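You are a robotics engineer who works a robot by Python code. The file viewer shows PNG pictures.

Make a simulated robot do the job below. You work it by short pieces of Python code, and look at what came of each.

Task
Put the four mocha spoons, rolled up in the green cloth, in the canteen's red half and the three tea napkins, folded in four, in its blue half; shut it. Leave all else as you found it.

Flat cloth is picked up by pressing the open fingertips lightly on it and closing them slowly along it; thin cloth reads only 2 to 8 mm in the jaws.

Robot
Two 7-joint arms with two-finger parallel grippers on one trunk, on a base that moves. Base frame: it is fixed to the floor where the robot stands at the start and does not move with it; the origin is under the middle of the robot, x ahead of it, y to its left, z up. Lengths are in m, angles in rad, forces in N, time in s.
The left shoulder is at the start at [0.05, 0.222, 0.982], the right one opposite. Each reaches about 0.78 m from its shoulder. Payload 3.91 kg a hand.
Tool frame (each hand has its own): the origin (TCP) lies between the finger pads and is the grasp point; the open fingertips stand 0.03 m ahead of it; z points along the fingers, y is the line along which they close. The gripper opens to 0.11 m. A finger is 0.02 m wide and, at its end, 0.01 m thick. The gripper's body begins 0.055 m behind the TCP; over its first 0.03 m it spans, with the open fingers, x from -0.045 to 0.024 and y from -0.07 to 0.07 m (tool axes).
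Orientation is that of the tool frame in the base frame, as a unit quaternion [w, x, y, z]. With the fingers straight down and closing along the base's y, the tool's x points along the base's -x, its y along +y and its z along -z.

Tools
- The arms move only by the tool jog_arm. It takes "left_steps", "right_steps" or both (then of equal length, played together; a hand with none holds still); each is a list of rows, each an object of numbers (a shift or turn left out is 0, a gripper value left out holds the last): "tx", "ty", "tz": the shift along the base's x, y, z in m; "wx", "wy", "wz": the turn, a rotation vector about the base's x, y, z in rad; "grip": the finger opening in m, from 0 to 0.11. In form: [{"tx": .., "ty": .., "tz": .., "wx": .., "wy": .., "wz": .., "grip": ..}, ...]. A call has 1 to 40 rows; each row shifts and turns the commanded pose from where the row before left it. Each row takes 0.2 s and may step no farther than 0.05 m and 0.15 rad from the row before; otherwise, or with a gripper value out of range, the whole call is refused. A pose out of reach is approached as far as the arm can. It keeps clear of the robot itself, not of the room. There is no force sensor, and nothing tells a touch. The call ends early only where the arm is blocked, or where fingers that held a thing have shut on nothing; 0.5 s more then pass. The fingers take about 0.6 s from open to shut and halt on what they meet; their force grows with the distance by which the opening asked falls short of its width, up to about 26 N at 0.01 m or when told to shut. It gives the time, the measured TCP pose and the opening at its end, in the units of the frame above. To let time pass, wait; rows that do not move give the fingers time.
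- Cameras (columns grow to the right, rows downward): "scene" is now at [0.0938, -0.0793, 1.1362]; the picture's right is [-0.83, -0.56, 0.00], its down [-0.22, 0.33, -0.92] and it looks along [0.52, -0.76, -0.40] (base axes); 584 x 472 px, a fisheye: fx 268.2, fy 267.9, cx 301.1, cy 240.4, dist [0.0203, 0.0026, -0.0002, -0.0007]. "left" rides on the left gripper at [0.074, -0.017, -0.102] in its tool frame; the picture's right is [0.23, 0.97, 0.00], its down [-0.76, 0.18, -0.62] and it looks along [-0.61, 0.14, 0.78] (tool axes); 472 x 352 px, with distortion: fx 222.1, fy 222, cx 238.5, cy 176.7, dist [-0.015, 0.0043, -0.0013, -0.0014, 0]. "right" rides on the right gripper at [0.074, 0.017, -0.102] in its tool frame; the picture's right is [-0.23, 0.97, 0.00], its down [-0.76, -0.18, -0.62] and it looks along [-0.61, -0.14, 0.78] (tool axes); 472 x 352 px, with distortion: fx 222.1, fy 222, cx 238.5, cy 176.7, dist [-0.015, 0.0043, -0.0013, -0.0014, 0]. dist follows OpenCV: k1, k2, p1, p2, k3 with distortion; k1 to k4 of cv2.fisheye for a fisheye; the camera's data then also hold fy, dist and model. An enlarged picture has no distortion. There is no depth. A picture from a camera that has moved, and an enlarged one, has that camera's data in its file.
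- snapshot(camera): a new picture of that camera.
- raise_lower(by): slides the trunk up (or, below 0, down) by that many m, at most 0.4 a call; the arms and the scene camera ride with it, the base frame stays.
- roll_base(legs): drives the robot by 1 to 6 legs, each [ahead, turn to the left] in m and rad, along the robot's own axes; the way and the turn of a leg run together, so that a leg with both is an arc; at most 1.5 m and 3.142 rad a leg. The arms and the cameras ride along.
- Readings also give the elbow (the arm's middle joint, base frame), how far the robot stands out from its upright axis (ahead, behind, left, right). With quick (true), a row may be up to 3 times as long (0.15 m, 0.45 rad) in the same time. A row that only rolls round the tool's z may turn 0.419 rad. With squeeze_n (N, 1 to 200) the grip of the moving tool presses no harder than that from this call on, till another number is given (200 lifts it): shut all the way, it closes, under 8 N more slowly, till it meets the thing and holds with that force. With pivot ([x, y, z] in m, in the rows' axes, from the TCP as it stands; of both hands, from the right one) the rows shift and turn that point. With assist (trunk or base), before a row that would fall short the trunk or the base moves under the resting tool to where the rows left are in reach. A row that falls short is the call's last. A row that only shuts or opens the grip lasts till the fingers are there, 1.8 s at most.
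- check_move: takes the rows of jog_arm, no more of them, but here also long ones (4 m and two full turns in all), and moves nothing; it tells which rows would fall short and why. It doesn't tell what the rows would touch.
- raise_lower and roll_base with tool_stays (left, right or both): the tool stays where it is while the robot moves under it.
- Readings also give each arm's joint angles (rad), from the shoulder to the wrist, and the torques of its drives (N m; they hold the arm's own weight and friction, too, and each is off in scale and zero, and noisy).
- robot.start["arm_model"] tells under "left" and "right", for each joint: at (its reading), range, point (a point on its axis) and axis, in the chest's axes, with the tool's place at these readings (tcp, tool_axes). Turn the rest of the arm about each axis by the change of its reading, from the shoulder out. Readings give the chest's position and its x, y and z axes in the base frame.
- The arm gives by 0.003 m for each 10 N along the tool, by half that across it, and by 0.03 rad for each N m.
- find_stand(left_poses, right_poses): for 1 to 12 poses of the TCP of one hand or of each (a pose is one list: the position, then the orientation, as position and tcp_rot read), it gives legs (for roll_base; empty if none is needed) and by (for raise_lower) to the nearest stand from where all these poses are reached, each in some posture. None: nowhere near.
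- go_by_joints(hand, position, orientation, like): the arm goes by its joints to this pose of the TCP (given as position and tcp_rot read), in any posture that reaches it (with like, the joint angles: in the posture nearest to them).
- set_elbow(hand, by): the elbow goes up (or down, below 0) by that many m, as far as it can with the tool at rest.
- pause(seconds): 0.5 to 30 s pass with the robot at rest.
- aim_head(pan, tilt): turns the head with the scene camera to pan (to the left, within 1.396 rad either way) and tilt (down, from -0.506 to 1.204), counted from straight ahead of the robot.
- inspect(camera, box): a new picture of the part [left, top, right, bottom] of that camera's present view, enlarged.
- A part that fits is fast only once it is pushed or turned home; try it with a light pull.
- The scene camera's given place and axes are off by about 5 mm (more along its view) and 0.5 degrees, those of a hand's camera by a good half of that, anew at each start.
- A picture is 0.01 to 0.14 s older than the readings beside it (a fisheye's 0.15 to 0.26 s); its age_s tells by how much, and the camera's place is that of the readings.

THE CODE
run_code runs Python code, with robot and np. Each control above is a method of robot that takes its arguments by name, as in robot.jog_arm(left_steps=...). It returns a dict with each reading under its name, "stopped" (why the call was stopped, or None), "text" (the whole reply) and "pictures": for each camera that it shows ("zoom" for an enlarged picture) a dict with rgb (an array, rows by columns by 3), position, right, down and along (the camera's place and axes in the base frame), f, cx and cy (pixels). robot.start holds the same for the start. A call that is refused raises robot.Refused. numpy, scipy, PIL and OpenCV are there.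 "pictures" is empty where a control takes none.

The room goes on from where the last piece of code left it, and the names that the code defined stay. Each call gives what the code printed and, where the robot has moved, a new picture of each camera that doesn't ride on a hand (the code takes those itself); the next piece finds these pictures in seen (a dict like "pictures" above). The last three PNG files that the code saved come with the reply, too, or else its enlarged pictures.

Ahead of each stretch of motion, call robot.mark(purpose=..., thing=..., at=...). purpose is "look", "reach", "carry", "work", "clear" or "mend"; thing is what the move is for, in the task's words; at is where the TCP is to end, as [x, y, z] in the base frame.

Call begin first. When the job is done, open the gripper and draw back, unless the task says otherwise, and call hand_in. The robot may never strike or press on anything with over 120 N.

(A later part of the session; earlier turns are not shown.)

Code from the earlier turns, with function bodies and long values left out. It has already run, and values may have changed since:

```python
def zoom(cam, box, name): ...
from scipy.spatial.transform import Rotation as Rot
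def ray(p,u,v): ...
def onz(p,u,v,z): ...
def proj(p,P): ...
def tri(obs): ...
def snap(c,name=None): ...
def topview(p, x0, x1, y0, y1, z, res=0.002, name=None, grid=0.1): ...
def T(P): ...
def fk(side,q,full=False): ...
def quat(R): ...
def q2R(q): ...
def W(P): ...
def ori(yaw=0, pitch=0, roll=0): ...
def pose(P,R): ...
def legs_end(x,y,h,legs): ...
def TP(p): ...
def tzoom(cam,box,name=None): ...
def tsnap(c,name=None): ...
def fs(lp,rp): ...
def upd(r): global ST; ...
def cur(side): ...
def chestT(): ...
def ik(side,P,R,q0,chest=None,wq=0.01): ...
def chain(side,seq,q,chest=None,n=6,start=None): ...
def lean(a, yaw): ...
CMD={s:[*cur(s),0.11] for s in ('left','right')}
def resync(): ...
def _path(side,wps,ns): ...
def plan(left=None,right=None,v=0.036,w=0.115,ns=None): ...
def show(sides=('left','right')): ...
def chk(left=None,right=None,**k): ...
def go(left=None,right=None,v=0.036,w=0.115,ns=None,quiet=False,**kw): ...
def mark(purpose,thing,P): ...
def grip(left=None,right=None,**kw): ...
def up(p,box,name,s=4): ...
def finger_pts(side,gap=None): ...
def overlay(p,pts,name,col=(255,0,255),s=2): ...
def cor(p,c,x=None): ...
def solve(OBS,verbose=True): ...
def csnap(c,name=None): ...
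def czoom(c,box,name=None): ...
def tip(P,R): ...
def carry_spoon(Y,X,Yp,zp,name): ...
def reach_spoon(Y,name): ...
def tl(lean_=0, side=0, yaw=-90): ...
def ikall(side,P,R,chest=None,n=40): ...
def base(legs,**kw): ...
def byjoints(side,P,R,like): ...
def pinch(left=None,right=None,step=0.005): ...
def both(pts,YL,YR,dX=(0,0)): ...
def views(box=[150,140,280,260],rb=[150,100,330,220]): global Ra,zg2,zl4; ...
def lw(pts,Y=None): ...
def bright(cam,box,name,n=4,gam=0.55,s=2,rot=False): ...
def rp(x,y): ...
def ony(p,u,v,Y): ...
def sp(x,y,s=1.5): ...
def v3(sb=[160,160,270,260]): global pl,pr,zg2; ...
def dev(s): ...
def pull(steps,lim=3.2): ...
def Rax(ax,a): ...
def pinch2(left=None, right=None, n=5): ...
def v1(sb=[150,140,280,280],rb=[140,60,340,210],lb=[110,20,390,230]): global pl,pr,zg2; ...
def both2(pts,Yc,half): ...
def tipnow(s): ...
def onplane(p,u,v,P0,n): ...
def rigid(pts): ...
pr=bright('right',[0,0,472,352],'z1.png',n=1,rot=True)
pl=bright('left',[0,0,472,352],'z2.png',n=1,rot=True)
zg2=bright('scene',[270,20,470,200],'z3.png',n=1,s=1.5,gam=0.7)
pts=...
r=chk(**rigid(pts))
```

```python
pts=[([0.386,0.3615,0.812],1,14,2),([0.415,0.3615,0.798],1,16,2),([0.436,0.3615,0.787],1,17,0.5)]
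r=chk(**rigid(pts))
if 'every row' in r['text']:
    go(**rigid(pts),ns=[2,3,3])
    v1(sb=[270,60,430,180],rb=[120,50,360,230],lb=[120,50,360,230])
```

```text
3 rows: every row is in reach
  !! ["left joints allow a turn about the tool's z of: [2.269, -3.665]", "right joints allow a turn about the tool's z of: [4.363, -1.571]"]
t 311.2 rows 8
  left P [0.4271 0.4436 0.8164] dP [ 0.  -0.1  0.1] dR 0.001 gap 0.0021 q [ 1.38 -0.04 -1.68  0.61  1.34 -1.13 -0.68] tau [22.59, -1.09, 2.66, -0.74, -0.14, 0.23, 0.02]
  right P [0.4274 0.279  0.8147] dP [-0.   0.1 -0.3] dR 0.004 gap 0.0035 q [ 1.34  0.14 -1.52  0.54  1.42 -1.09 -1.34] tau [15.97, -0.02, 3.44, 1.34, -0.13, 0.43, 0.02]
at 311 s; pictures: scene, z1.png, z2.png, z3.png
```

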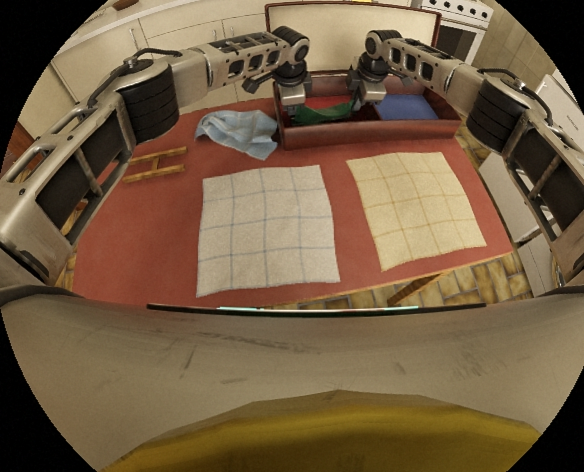

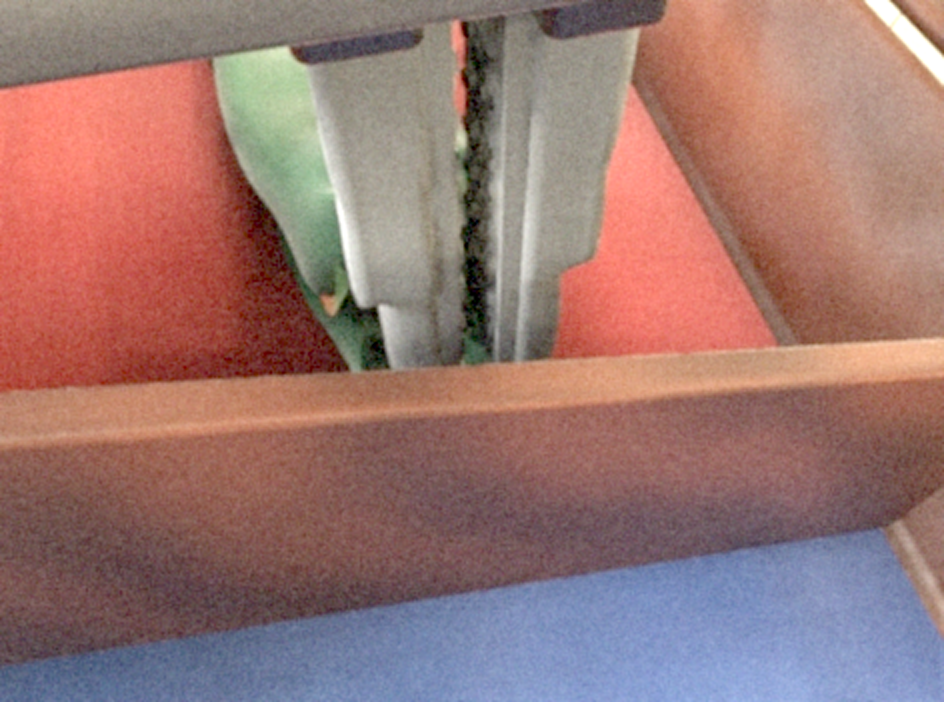

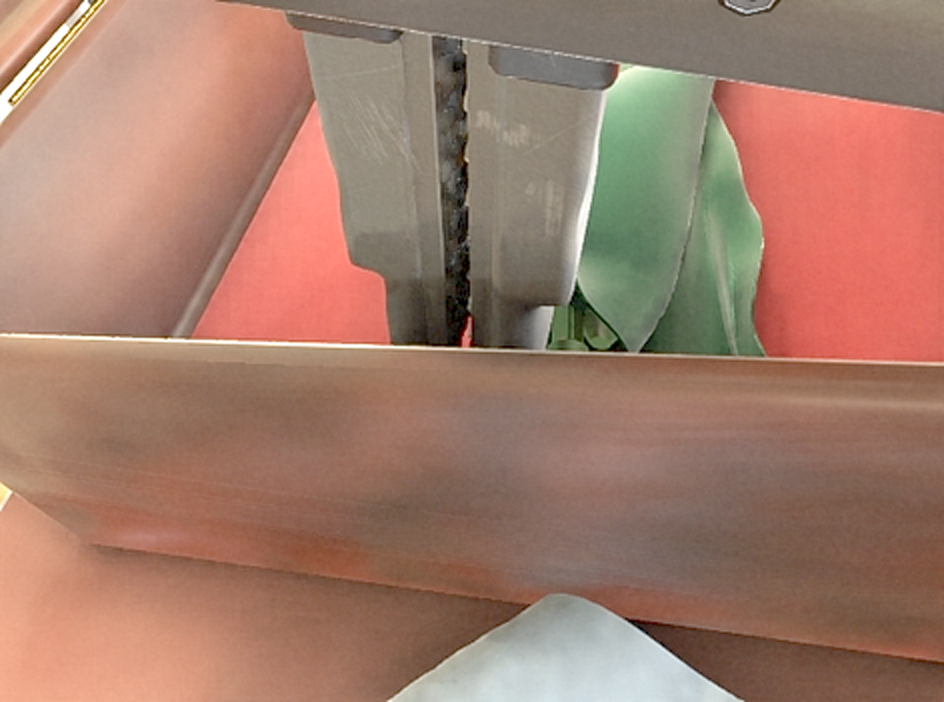

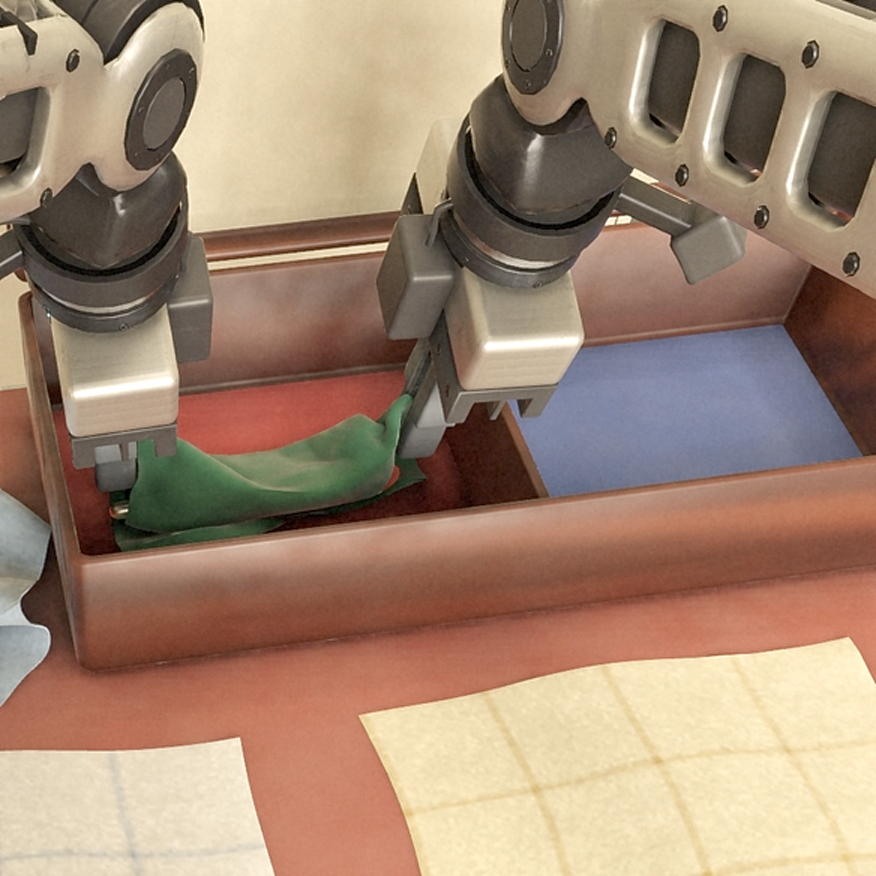

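```python
mark('clear','the four mocha spoons rolled up in the green cloth',[0.40,0.3615,0.89])
Pl,Rl,_=CMD['left']; Pr,Rr,_=CMD['right']
upl=-Rl[:,2]; upr=-Rr[:,2]
go(left=[(Pl+[0.004,0.001,-0.001],None,0.018),(Pl+[0.004,0.005,0.0],None,0.02)],right=[(Pr+[0.004,-0.001,-0.002],None,0.02),(Pr+[0.004,-0.005,-0.002],None,0.022)],ns=[4,2],squeeze_n=200,quiet=True)
Pl,Rl,_=CMD['left']; Pr,Rr,_=CMD['right']
go(left=[(Pl+upl*0.03,None,None),(Pl+upl*0.075+[0,0.008,0],None,None)],right=[(Pr+upr*0.03,None,None),(Pr+upr*0.075+[0,-0.008,0],None,None)],ns=[3,3])
v1(sb=[270,80,400,150],rb=[120,50,360,230],lb=[120,50,360,230])
```

```text
!! ["left joints allow a turn about the tool's z of: [2.269, -3.665]", "right joints allow a turn about the tool's z of: [4.363, -1.571]"]
  !! ["left joints allow a turn about the tool's z of: [2.443, -3.491]", "right joints allow a turn about the tool's z of: [4.189, -1.745]"]
t 314.8 rows 6
  left P [0.4092 0.4603 0.8886] dP [-0.   0.4  0.6] dR 0.001 gap 0.021 q [ 1.52  0.14 -1.67  0.97  1.35 -1.26 -0.52] tau [22.41, -0.23, 3.37, -0.6, -0.14, 0.16, -0.04]
  right P [0.4098 0.2614 0.8845] dP [ 0.3  0.1 -0.1] dR 0.003 gap 0.0227 q [ 1.45  0.33 -1.54  0.87  1.44 -1.2  -1.2 ] tau [15.41, -0.7, 5.28, 0.59, 0.02, 0.27, -0.06]
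at 315 s; pictures: scene, z1.png, z2.png, z3.png
```

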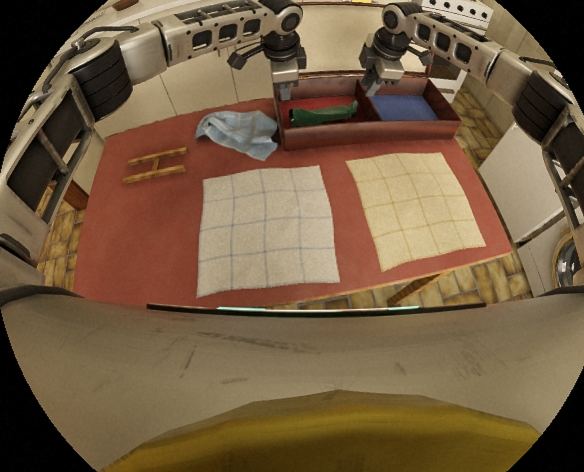

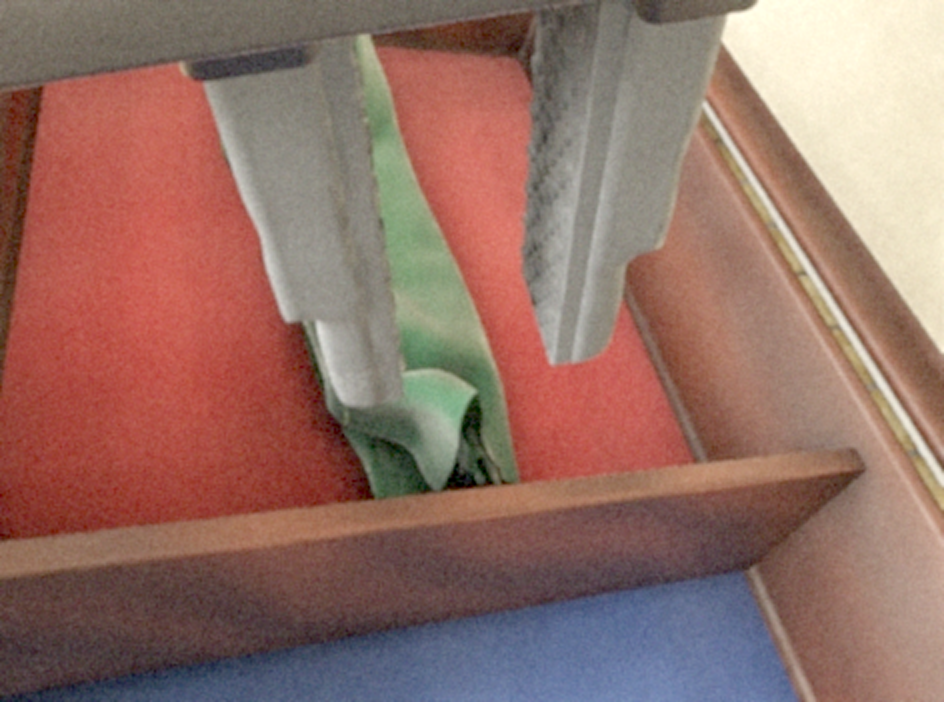

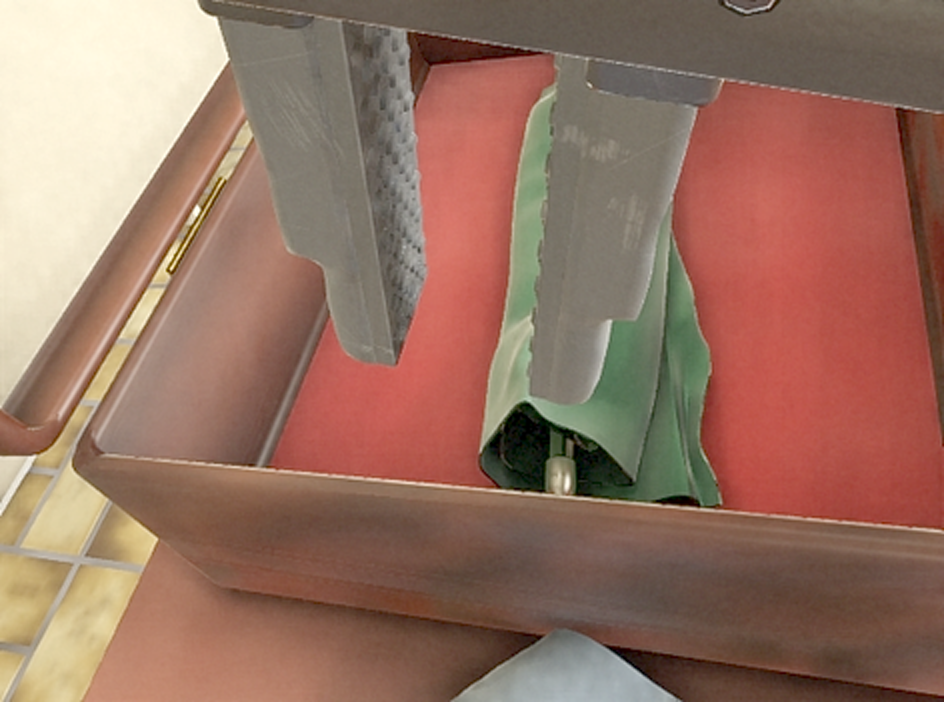

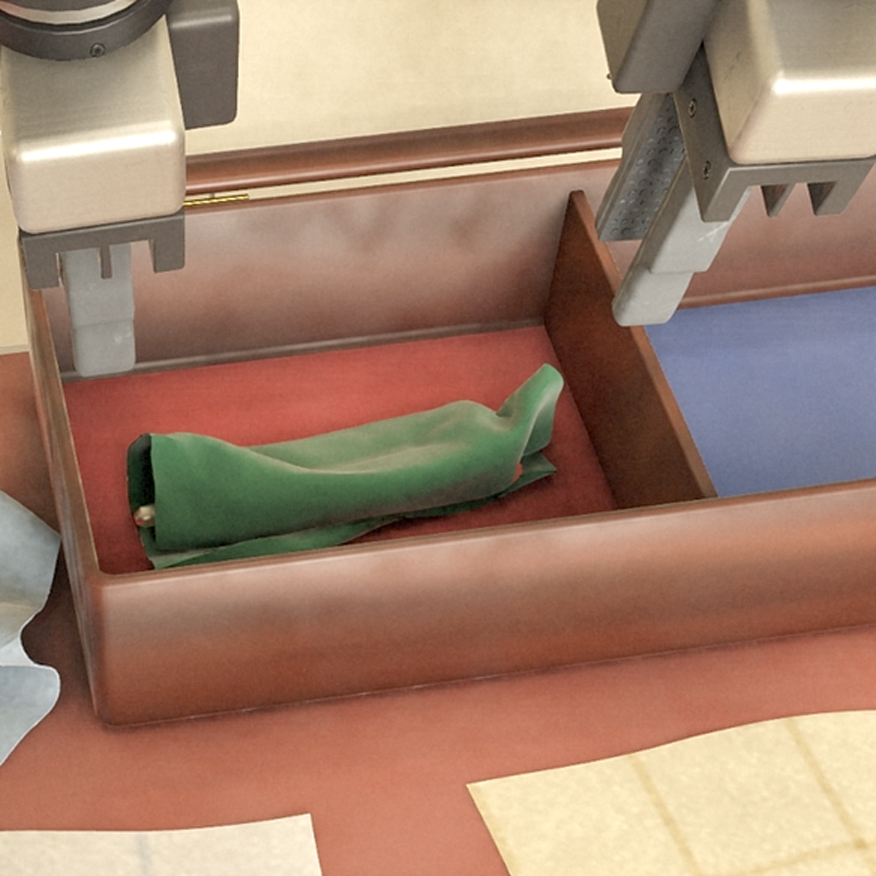

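```python
zg2=bright('scene',[325,92,370,127],'z3.png',n=6,s=1.5,gam=0.55)
pl=bright('left',[185,85,265,145],'z2.png',n=6,rot=True,gam=0.4)
pr=bright('right',[215,85,305,150],'z1.png',n=8,rot=True,gam=0.45)
```

```text
at 315 s; pictures: z3.png, z2.png, z1.png
```

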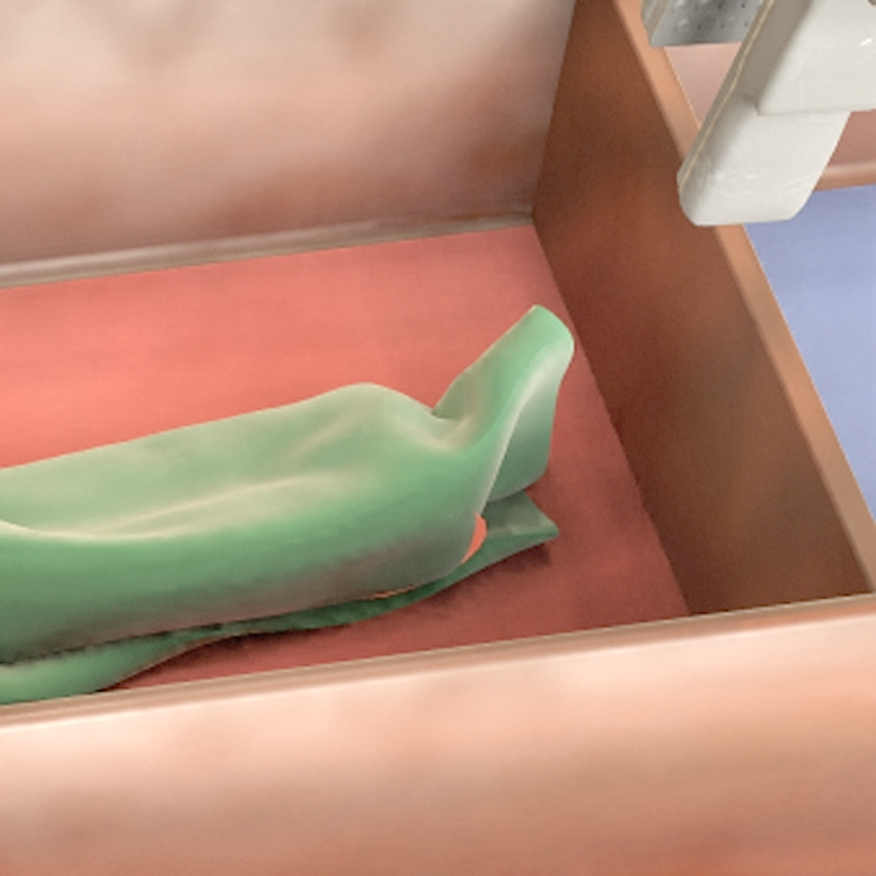

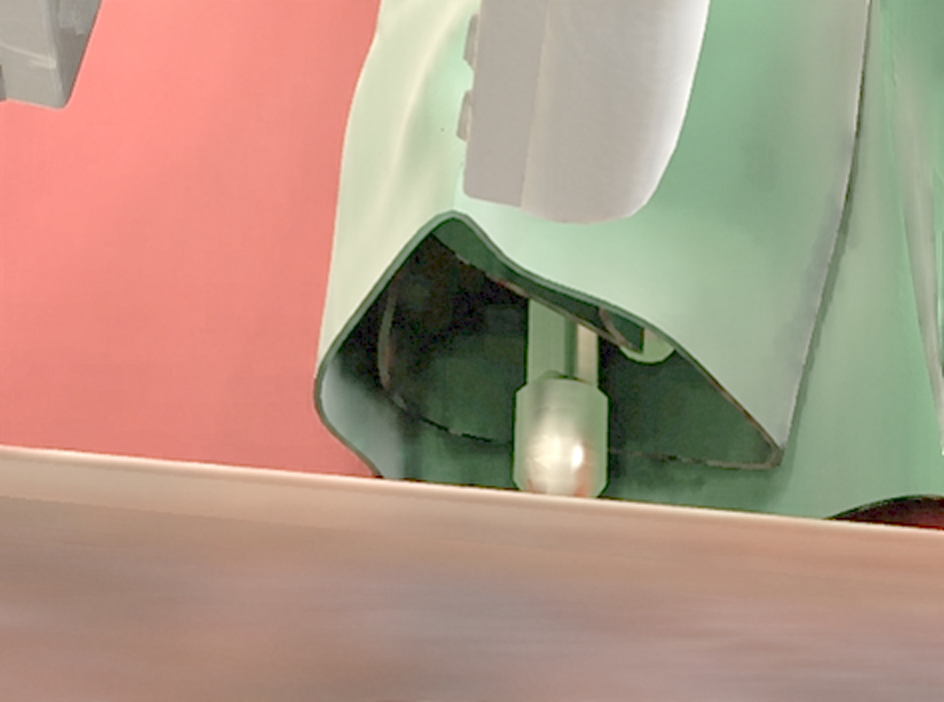

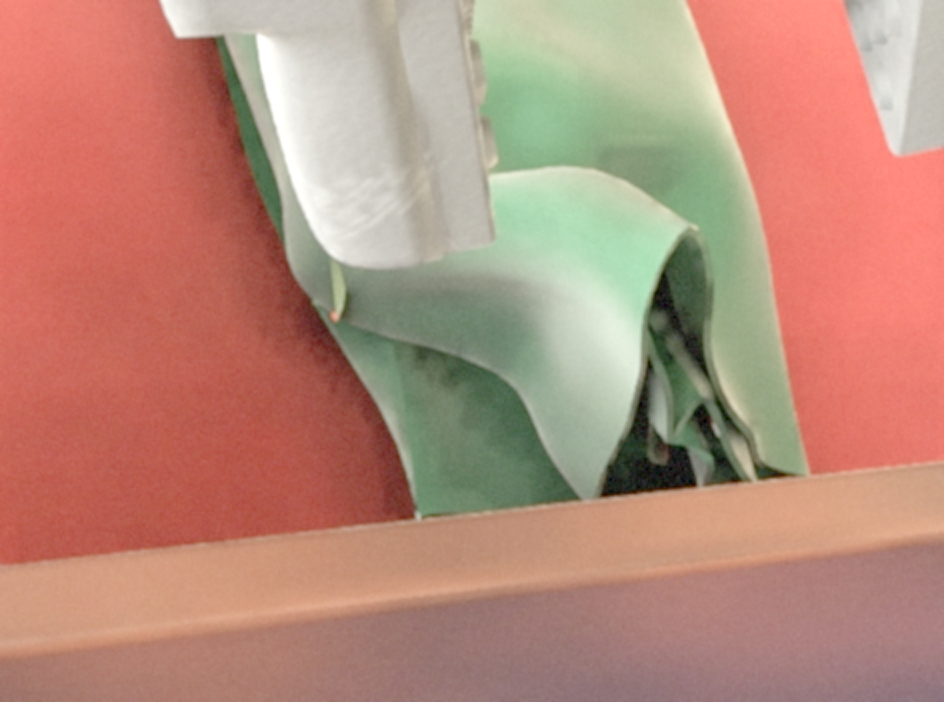

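```python
zl=bright('scene',[278,95,318,130],'z3.png',n=6,s=1.5,gam=0.5)
print('R peak',tri([(pr,*rp(692,228)),(zg2,*sp(574,345))]))
print('bowl sliver',tri([(pr,*rp(338,312)),(zg2,*sp(478,545))]))
```

```text
R peak (array([0.4337, 0.2778, 0.8066]), [0.0049, 0.0049])
bowl sliver (array([0.4138, 0.2931, 0.777 ]), [0.0001, 0.0001])
at 315 s; pictures: z3.png
```

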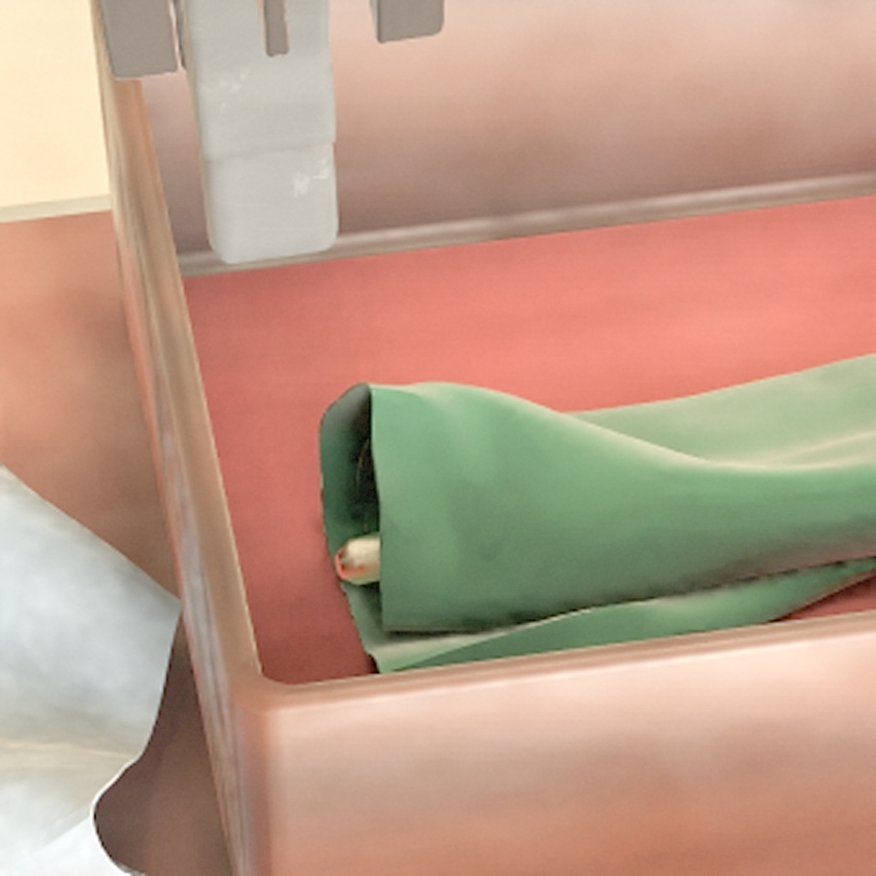

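```python
import time
ps=csnap('scene')
im=topview(ps,-0.03,0.56,0.0,0.75,0.761,res=0.0008,name='z3.png')
for bx,by,h in [(-0.198,0.52,-10),(-0.25,0.53,-10),(-0.30,0.54,-10)]:
    ch=(np.array([bx,by,1.1225]),Rot.from_euler('z',h,degrees=True).as_matrix())
    print('base',bx)
    for s,Y,yaw,q0 in (('left',0.645,-90,[1.6,0.7,-1.7,1.7,1.4,-1.3,-0.4]),('right',0.44,90,[1.6,0.7,-1.6,1.7,1.4,-1.3,-0.4])):
        for X,ln in [(0.02,0),(0.02,30),(0.28,0),(0.28,-30)]:
            R=tl(ln,0,yaw); q,e,er,el=ik(s,tip([X,Y,0.762],R),R,np.array(q0),ch)
            print(' ',s,X,ln,np.round(q,2),'%.3f %.3f'%(e,er),np.round(el,2))
```

```text
base -0.198
  left 0.02 0 [ 1.03  0.89 -1.79  2.49  0.89 -1.49  0.28] 0.010 0.036 [0.1  0.92 1.01]
  left 0.02 30 [ 0.47  0.69 -1.86  2.49 -0.25 -1.99  0.31] 0.024 0.077 [0.02 0.88 0.9 ]
  left 0.28 0 [ 1.41  0.76 -1.81  1.67  1.41 -1.23 -0.45] 0.000 0.000 [0.14 0.88 1.08]
  left 0.28 -30 [ 1.28  0.49 -1.64  0.98  1.8  -1.67 -0.91] 0.000 0.000 [0.17 0.8  1.04]
  right 0.02 0 [ 1.24  0.37 -1.87  2.24  1.07 -1.45  0.2 ] 0.000 0.000 [0.06 0.16 1.03]
  right 0.02 30 [ 1.02  0.3  -2.07  2.42  0.27 -1.83  0.44] 0.000 0.000 [0.04 0.18 0.96]
  right 0.28 0 [ 1.35  0.11 -1.72  1.17  1.43 -1.33 -0.65] 0.000 0.000 [0.1  0.23 1.05]
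  right 0.28 -30 [ 1.27 -0.34 -1.51  0.14  1.53 -1.73 -1.25] 0.017 0.082 [0.09 0.36 1.04]
base -0.25
  left 0.02 0 [ 1.27  0.88 -1.91  2.4   1.01 -1.35  0.23] 0.000 0.000 [0.07 0.92 1.06]
  left 0.02 30 [ 0.88  0.72 -1.97  2.49  0.13 -1.82  0.47] 0.014 0.034 [0.04 0.89 0.97]
  left 0.28 0 [ 1.39  0.64 -1.77  1.4   1.48 -1.25 -0.61] 0.000 0.000 [0.11 0.86 1.07]
  left 0.28 -30 [ 1.27  0.14 -1.54  0.28  1.66 -1.78 -1.26] 0.000 0.000 [0.12 0.71 1.04]
  right 0.02 0 [ 1.3   0.4  -1.84  2.1   1.16 -1.38  0.03] 0.000 0.000 [0.01 0.16 1.04]
  right 0.02 30 [ 1.1   0.39 -1.98  2.34  0.35 -1.67  0.32] 0.000 0.000 [-0.01  0.16  0.99]
  right 0.28 0 [ 1.33 -0.03 -1.67  0.8   1.46 -1.34 -0.9 ] 0.000 0.000 [0.05 0.28 1.05]
  right 0.28 -30 [ 1.3  -0.31 -1.51  0.14  1.52 -1.64 -1.29] 0.042 0.199 [0.04 0.36 1.05]
base -0.3
  left 0.02 0 [ 1.34  0.84 -1.88  2.24  1.13 -1.3   0.09] 0.000 0.000 [0.03 0.92 1.07]
  left 0.02 30 [ 1.09  0.77 -1.99  2.46  0.29 -1.64  0.45] 0.000 0.000 [0.02 0.91 1.01]
  left 0.28 0 [ 1.37  0.49 -1.71  1.08  1.52 -1.28 -0.79] 0.000 0.000 [0.07 0.83 1.07]
  left 0.28 -30 [ 1.3   0.07 -1.55  0.14  1.65 -1.7  -1.33] 0.025 0.119 [0.07 0.7  1.04]
  right 0.02 0 [ 1.34  0.41 -1.82  1.94  1.24 -1.34 -0.14] 0.000 0.000 [-0.04  0.17  1.05]
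  right 0.02 30 [ 1.16  0.45 -1.91  2.24  0.44 -1.52  0.21] 0.000 0.000 [-0.06  0.16  1.01]
  right 0.28 0 [ 1.31 -0.32 -1.57  0.14  1.45 -1.31 -1.28] 0.007 0.033 [-0.01  0.38  1.05]
  right 0.28 -30 [ 1.32 -0.28 -1.56  0.14  1.56 -1.54 -1.31] 0.066 0.314 [-0.    0.37  1.05]
at 315 s; pictures: z3.png
```

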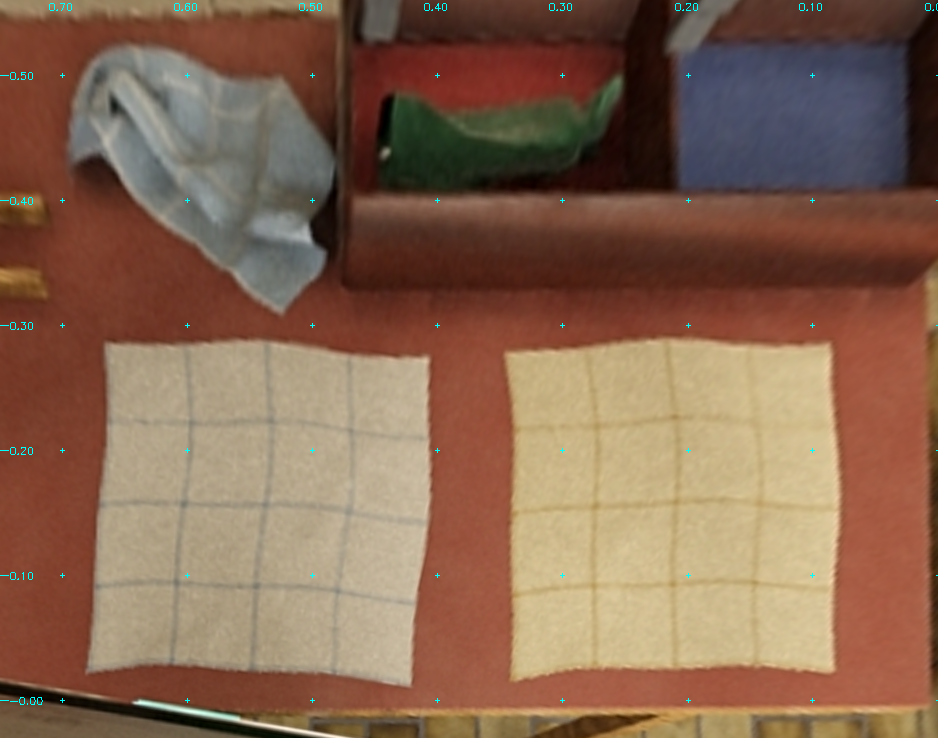

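```python
mark('reach','the white tea napkin',[0.27,0.535,0.792])
r=base([[-0.082,np.radians(8)]])
ps=csnap('scene')
im=topview(ps,-0.03,0.33,0.36,0.72,0.761,res=0.0004,name='z3.png')
print(tipnow('left'),tipnow('right'))
```

```text
base [-0.2755  0.5241] -2.0164083803216357 None None chest [-0.2778  0.5276  1.1222]
[0.3422 0.5516 0.8594] [0.3693 0.358  0.8562]
at 316 s; pictures: scene, z3.png
```

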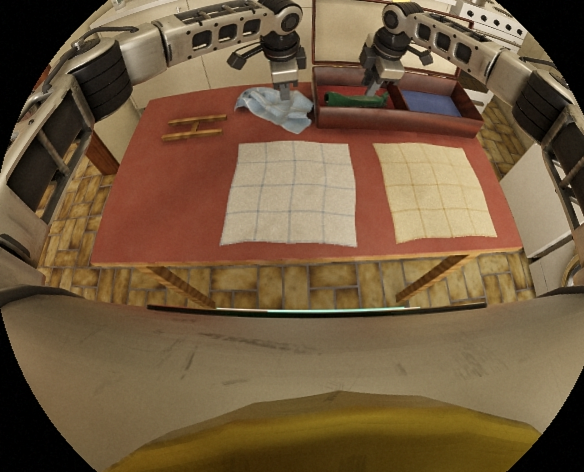

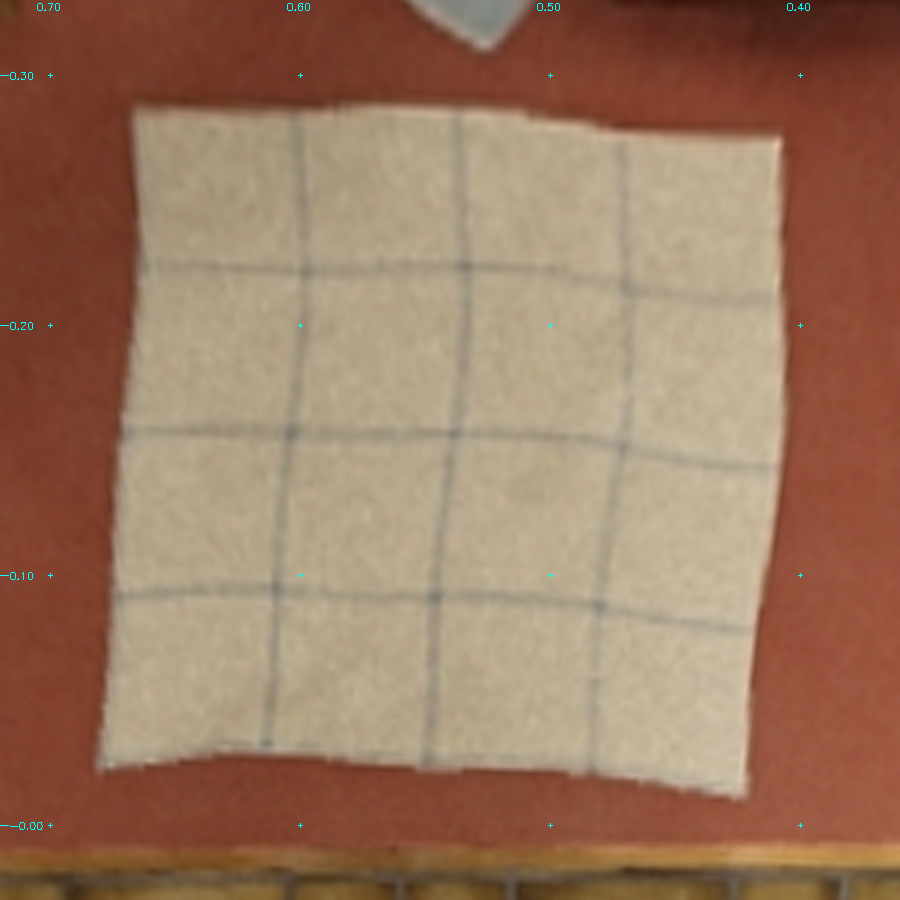

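```python
def TL(ln=0,side=0,yaw=0,s='left'):
    return Rot.from_euler('z',yaw,degrees=True).as_matrix()@tl(ln,side,-90 if s=='left' else 90)
def wp(P,R,g=None): return (tip(P,R),R,g)
yw=-2.5
Rl=TL(0,0,yw,'left'); Rr=TL(0,0,yw,'right')
pL=np.array([0.275,0.647,0.7595]); pR=np.array([0.265,0.427,0.7595])
a=dict(left=[wp([0.295,0.625,0.83],TL(5,0,yw,'left'),0.024),wp(pL+[0,0,0.012],Rl,0.024)],
       right=[wp([0.285,0.41,0.845],TL(5,0,yw,'right'),0.024),wp(pR+[0,0,0.012],Rr,0.024)])
test=dict(left=a['left']+[wp([0.15,0.653,0.86],TL(20,0,yw,'left')),wp([0.025,0.66,0.77],TL(35,0,yw,'left'))],
          right=a['right']+[wp([0.14,0.433,0.86],TL(20,0,yw,'right')),wp([0.015,0.44,0.77],TL(35,0,yw,'right'))])
r=chk(**test)
```

```text
16 rows: every row is in reach
at 316 s; pictures: scene
```

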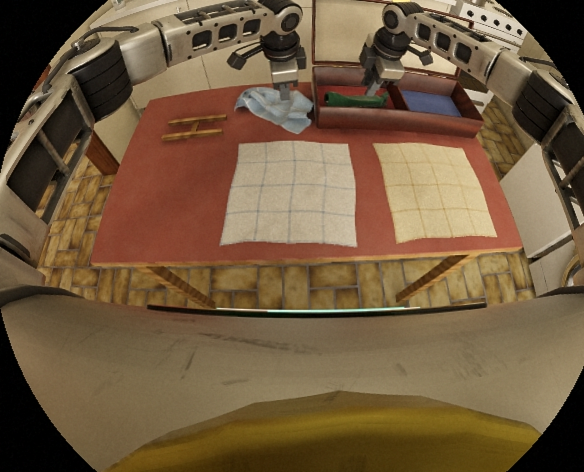

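```python
go(**a,ns=[5,4])
def hv(rb=[140,60,340,210],lb=[140,60,340,210],n=1):
    global pr,pl
    pr=bright('right',rb,'z1.png',rot=True,n=n,gam=0.9)
    pl=bright('left',lb,'z2.png',n=n,rot=True,gam=0.9)
hv()
```

```text
!! ["left joints allow a turn about the tool's z of: [2.094, -3.84]", "right joints allow a turn about the tool's z of: [3.84, -2.094]"]
t 319.0 rows 9
  left P [0.2757 0.6465 0.802 ] dP [ 0.7 -0.5  0.5] dR 0.006 gap 0.0241 q [ 1.38  0.38 -1.69  1.09  1.5  -1.32 -0.84] tau [21.49, 0.63, 3.87, 0.05, -0.08, -0.05, 0.03]
  right P [0.2655 0.427  0.8019] dP [ 0.5 -0.   0.4] dR 0.003 gap 0.0227 q [ 1.34  0.22 -1.63  1.01  1.44 -1.36 -0.76] tau [14.51, -1.03, 5.26, 0.86, -0.04, 0.05, 0.02]
at 319 s; pictures: scene, z1.png, z2.png
```

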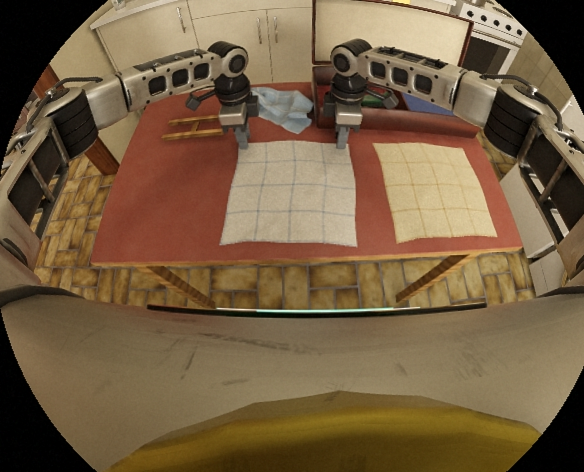

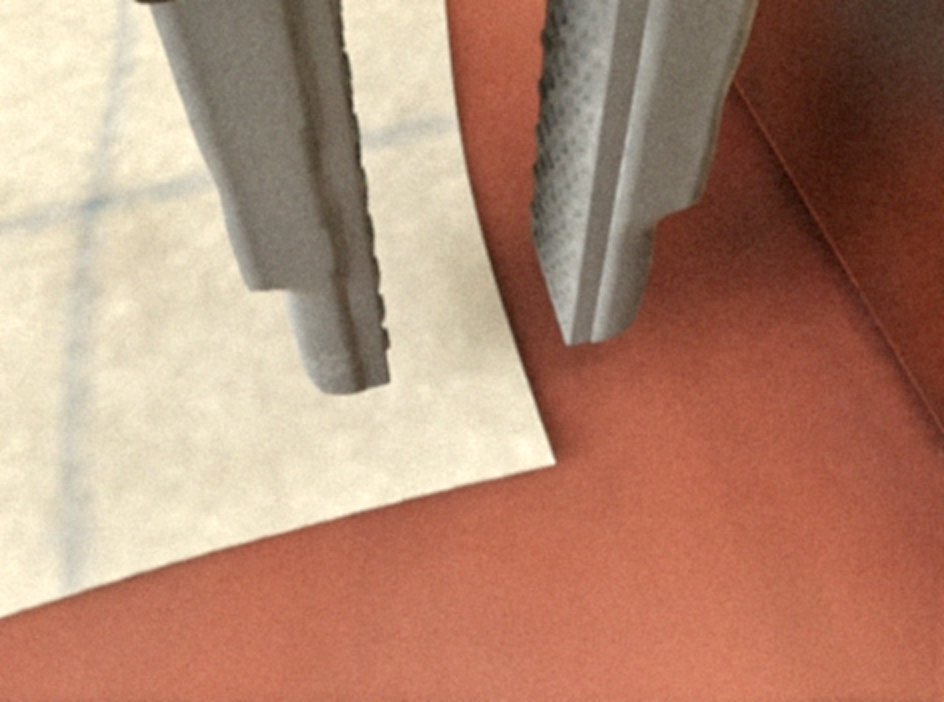

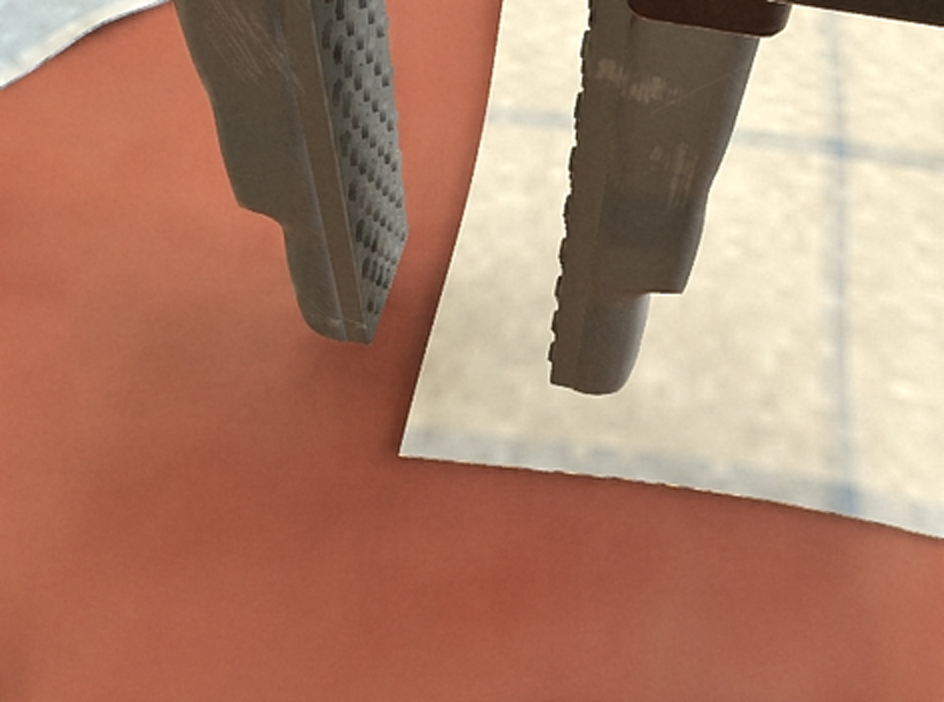

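```python
print('R corner',onz(pr,*rp(556,463),0.7612),'edge',onz(pr,*rp(508,320),0.7612))
print('L corner',onz(pl,*rp(400,457),0.7612),'edge',onz(pl,*rp(437,310),0.7612))
```

```text
R corner [0.2722 0.4061 0.7612] edge [0.2722 0.4296 0.7612]
L corner [0.2839 0.6652 0.7612] edge [0.2837 0.641  0.7612]
at 319 s; pictures: none, as the robot has not moved
```

```python
pL=np.array([0.2722,0.6455,0.7595]); pR=np.array([0.2612,0.4265,0.7595])
go(left=[wp(pL+[0,0,0.004],Rl),wp(pL,Rl)],right=[wp(pR+[0,0,0.004],Rr),wp(pR,Rr)],ns=[2,2])
mark('work','the white tea napkin',[0.02,0.55,0.795])
pinch2([0,0,0],[0,0,0],n=5)
go(left=[wp(pL+[-0.012,0,0.03],TL(4,0,yw,'left'))],right=[wp(pR+[-0.012,0,0.03],TL(4,0,yw,'right'))],ns=[4])
hv()
zg2=bright('scene',[200,110,390,260],'z3.png',n=1,s=1.5,gam=0.9)
```

```text
!! ["left joints allow a turn about the tool's z of: [2.094, -3.84]", "right joints allow a turn about the tool's z of: [3.84, -2.094]"]
t 320.3 rows 4
  left P [0.2731 0.6452 0.7911] dP [ 0.9 -0.3  1.6] dR 0.003 gap 0.0241 q [ 1.36  0.36 -1.69  1.08  1.49 -1.3  -0.84] tau [18.58, -0.35, 2.82, -0.19, 0.08, 0.1, 0.01]
  right P [0.2622 0.4264 0.7915] dP [ 1.  -0.1  2. ] dR 0.004 gap 0.0231 q [ 1.32  0.23 -1.63  1.01  1.42 -1.34 -0.76] tau [12.78, -0.81, 4.39, 0.46, -0.1, 0.07, -0.04]
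  !! ["left joints allow a turn about the tool's z of: [2.094, -3.84]", "right joints allow a turn about the tool's z of: [3.84, -2.094]"]
  left P [0.2727 0.6448 0.7912] dP [ 0.5 -0.7  1.7] dR 0.002 gap 0.0 q [ 1.36  0.36 -1.69  1.08  1.48 -1.3  -0.84] tau [18.66, 0.5, 2.85, 0.02, 0.03, -0.05, 0.05]
  right P [0.2621 0.4271 0.7915] dP [0.9 0.5 2. ] dR 0.003 gap 0.0 q [ 1.32  0.22 -1.63  1.01  1.42 -1.35 -0.76] tau [12.7, -0.24, 4.43, 0.94, -0.05, 0.12, -0.01]
  !! ["left joints allow a turn about the tool's z of: [2.269, -3.665]", "right joints allow a turn about the tool's z of: [3.665, -2.269]"]
t 325.8 rows 4
  left P [0.2585 0.6452 0.8188] dP [ 0.4 -0.4 -0.6] dR 0.004 gap 0.0 q [ 1.4   0.46 -1.69  1.3   1.42 -1.31 -0.7 ] tau [20.39, -0.28, 3.72, -0.52, -0.09, 0.01, -0.01]
  right P [0.2477 0.4266 0.8194] dP [ 0.5 -0.  -0. ] dR 0.004 gap 0.0 q [ 1.37  0.32 -1.63  1.24  1.37 -1.35 -0.62] tau [13.71, -0.67, 5.91, 0.9, -0.1, 0.1, -0.02]
at 326 s; pictures: scene, z1.png, z2.png, z3.png
```

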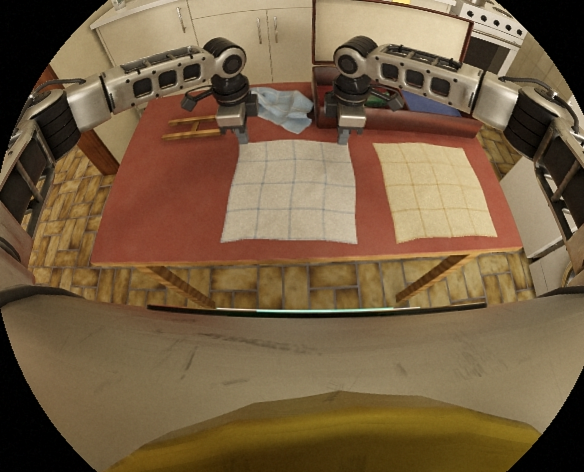

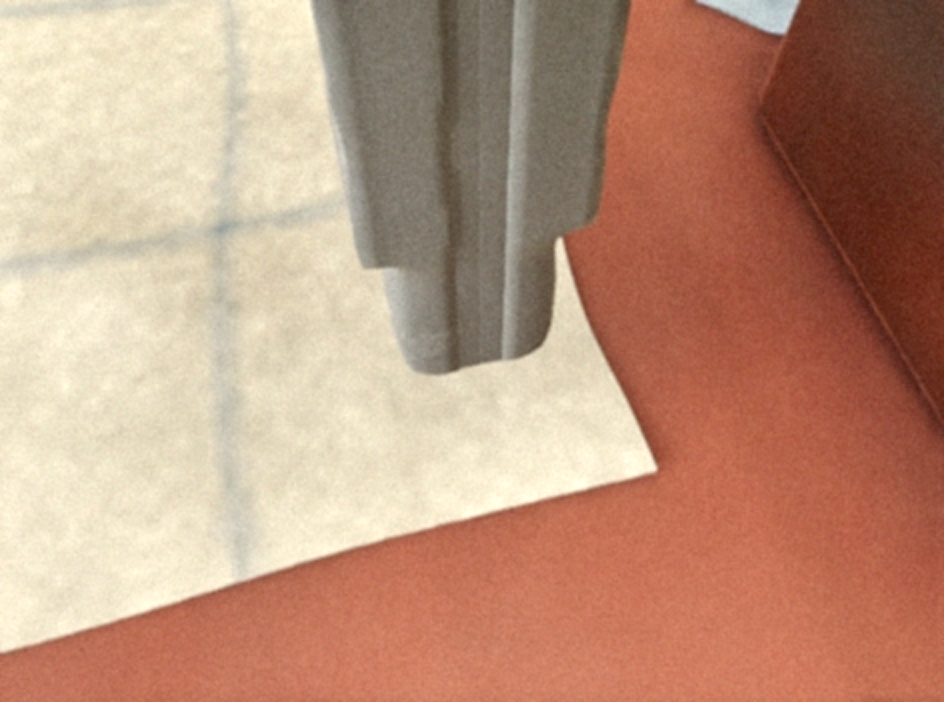

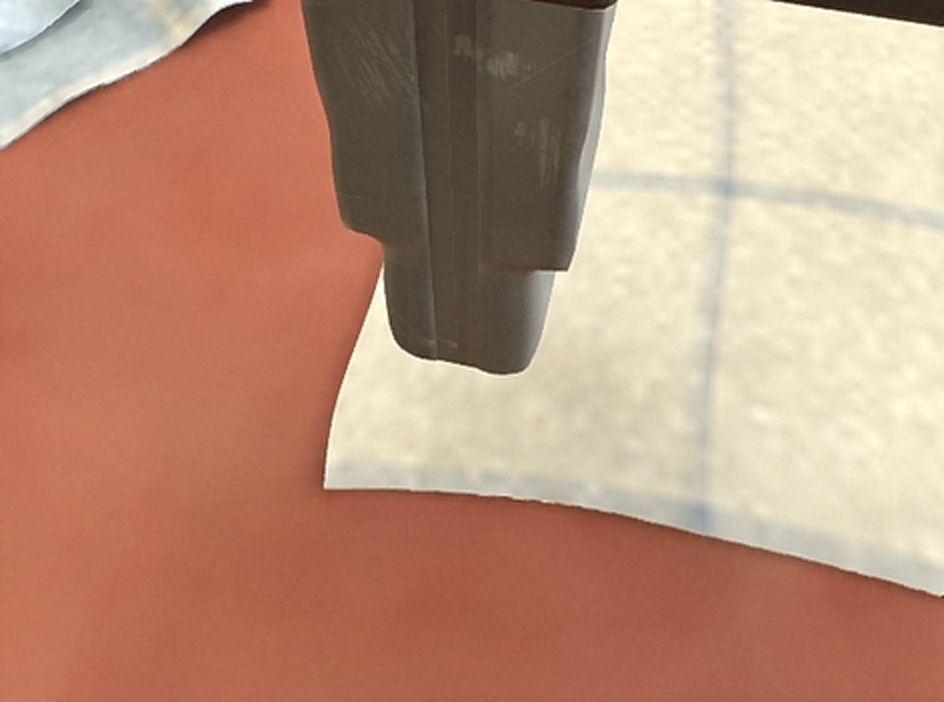

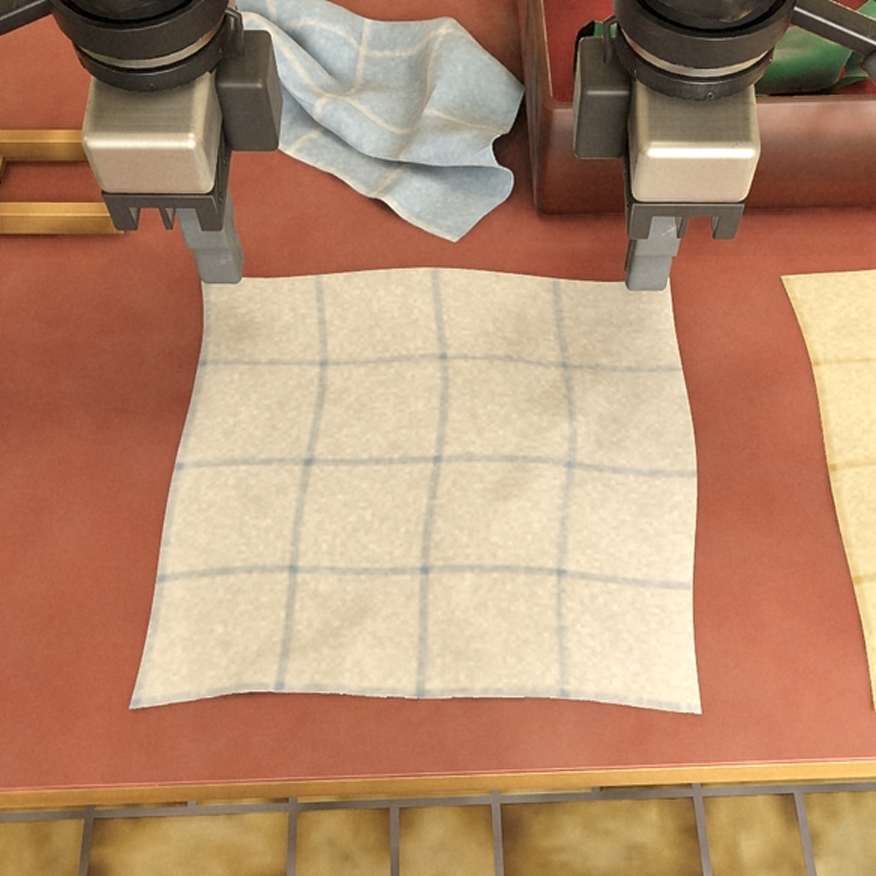

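```python
print('R corner',onz(pr,*rp(658,470),0.7612),'edge',onz(pr,*rp(600,345),0.7612),onz(pr,*rp(562,240),0.7612))
print('L corner',onz(pl,*rp(324,489),0.7612),'edge',onz(pl,*rp(343,380),0.7612),onz(pl,*rp(382,265),0.7612))
print([np.round(onz(zg2,*sp(x,y),0.7612),4) for x,y in [(129,709),(701,714),(437,267),(203,283),(669,281)]])
```

```text
R corner [0.277  0.4073 0.7612] edge [0.2756 0.4305 0.7612] [0.2761 0.4528 0.7612]
L corner [0.2837 0.664  0.7612] edge [0.2857 0.6454 0.7612] [0.2848 0.6221 0.7612]
[array([0.0258, 0.6795, 0.7612]), array([0.0151, 0.4202, 0.7612]), array([0.2885, 0.5347, 0.7612]), array([0.2811, 0.6636, 0.7612]), array([0.2739, 0.4074, 0.7612])]
at 326 s; pictures: none, as the robot has not moved
```

```python
mark('mend','the white tea napkin',[0.253,0.535,0.79])
pL=np.array([0.2855-0.027,0.644,0.7595]); pR=np.array([0.2757-0.027,0.428,0.7595])
go(left=[wp(pL+[0,0,0.008],Rl,0.043),wp(pL,Rl)],right=[wp(pR+[0,0,0.008],Rr,0.043),wp(pR,Rr)],ns=[4,2],quiet=True)
go(left=[(None,None,0.026)],right=[(None,None,0.026)],ns=[5])
hv()
```

```text
!! ["left joints allow a turn about the tool's z of: [2.094, -3.84]", "right joints allow a turn about the tool's z of: [3.665, -2.269]"]
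  !! ["left joints allow a turn about the tool's z of: [2.094, -3.84]", "right joints allow a turn about the tool's z of: [3.665, -2.269]"]
t 334.0 rows 5
  left P [0.2585 0.6435 0.7912] dP [-0.  -0.5  1.7] dR 0.003 gap 0.0255 q [ 1.36  0.4  -1.71  1.18  1.47 -1.29 -0.78] tau [18.54, 0.26, 2.89, -0.03, 0.17, -0.2, 0.0]
  right P [0.2489 0.4284 0.7915] dP [0.2 0.4 2. ] dR 0.006 gap 0.0255 q [ 1.31  0.26 -1.62  1.1   1.4  -1.35 -0.7 ] tau [12.04, 0.16, 4.48, 0.73, -0.12, 0.04, -0.04]
at 334 s; pictures: scene, z1.png, z2.png
```

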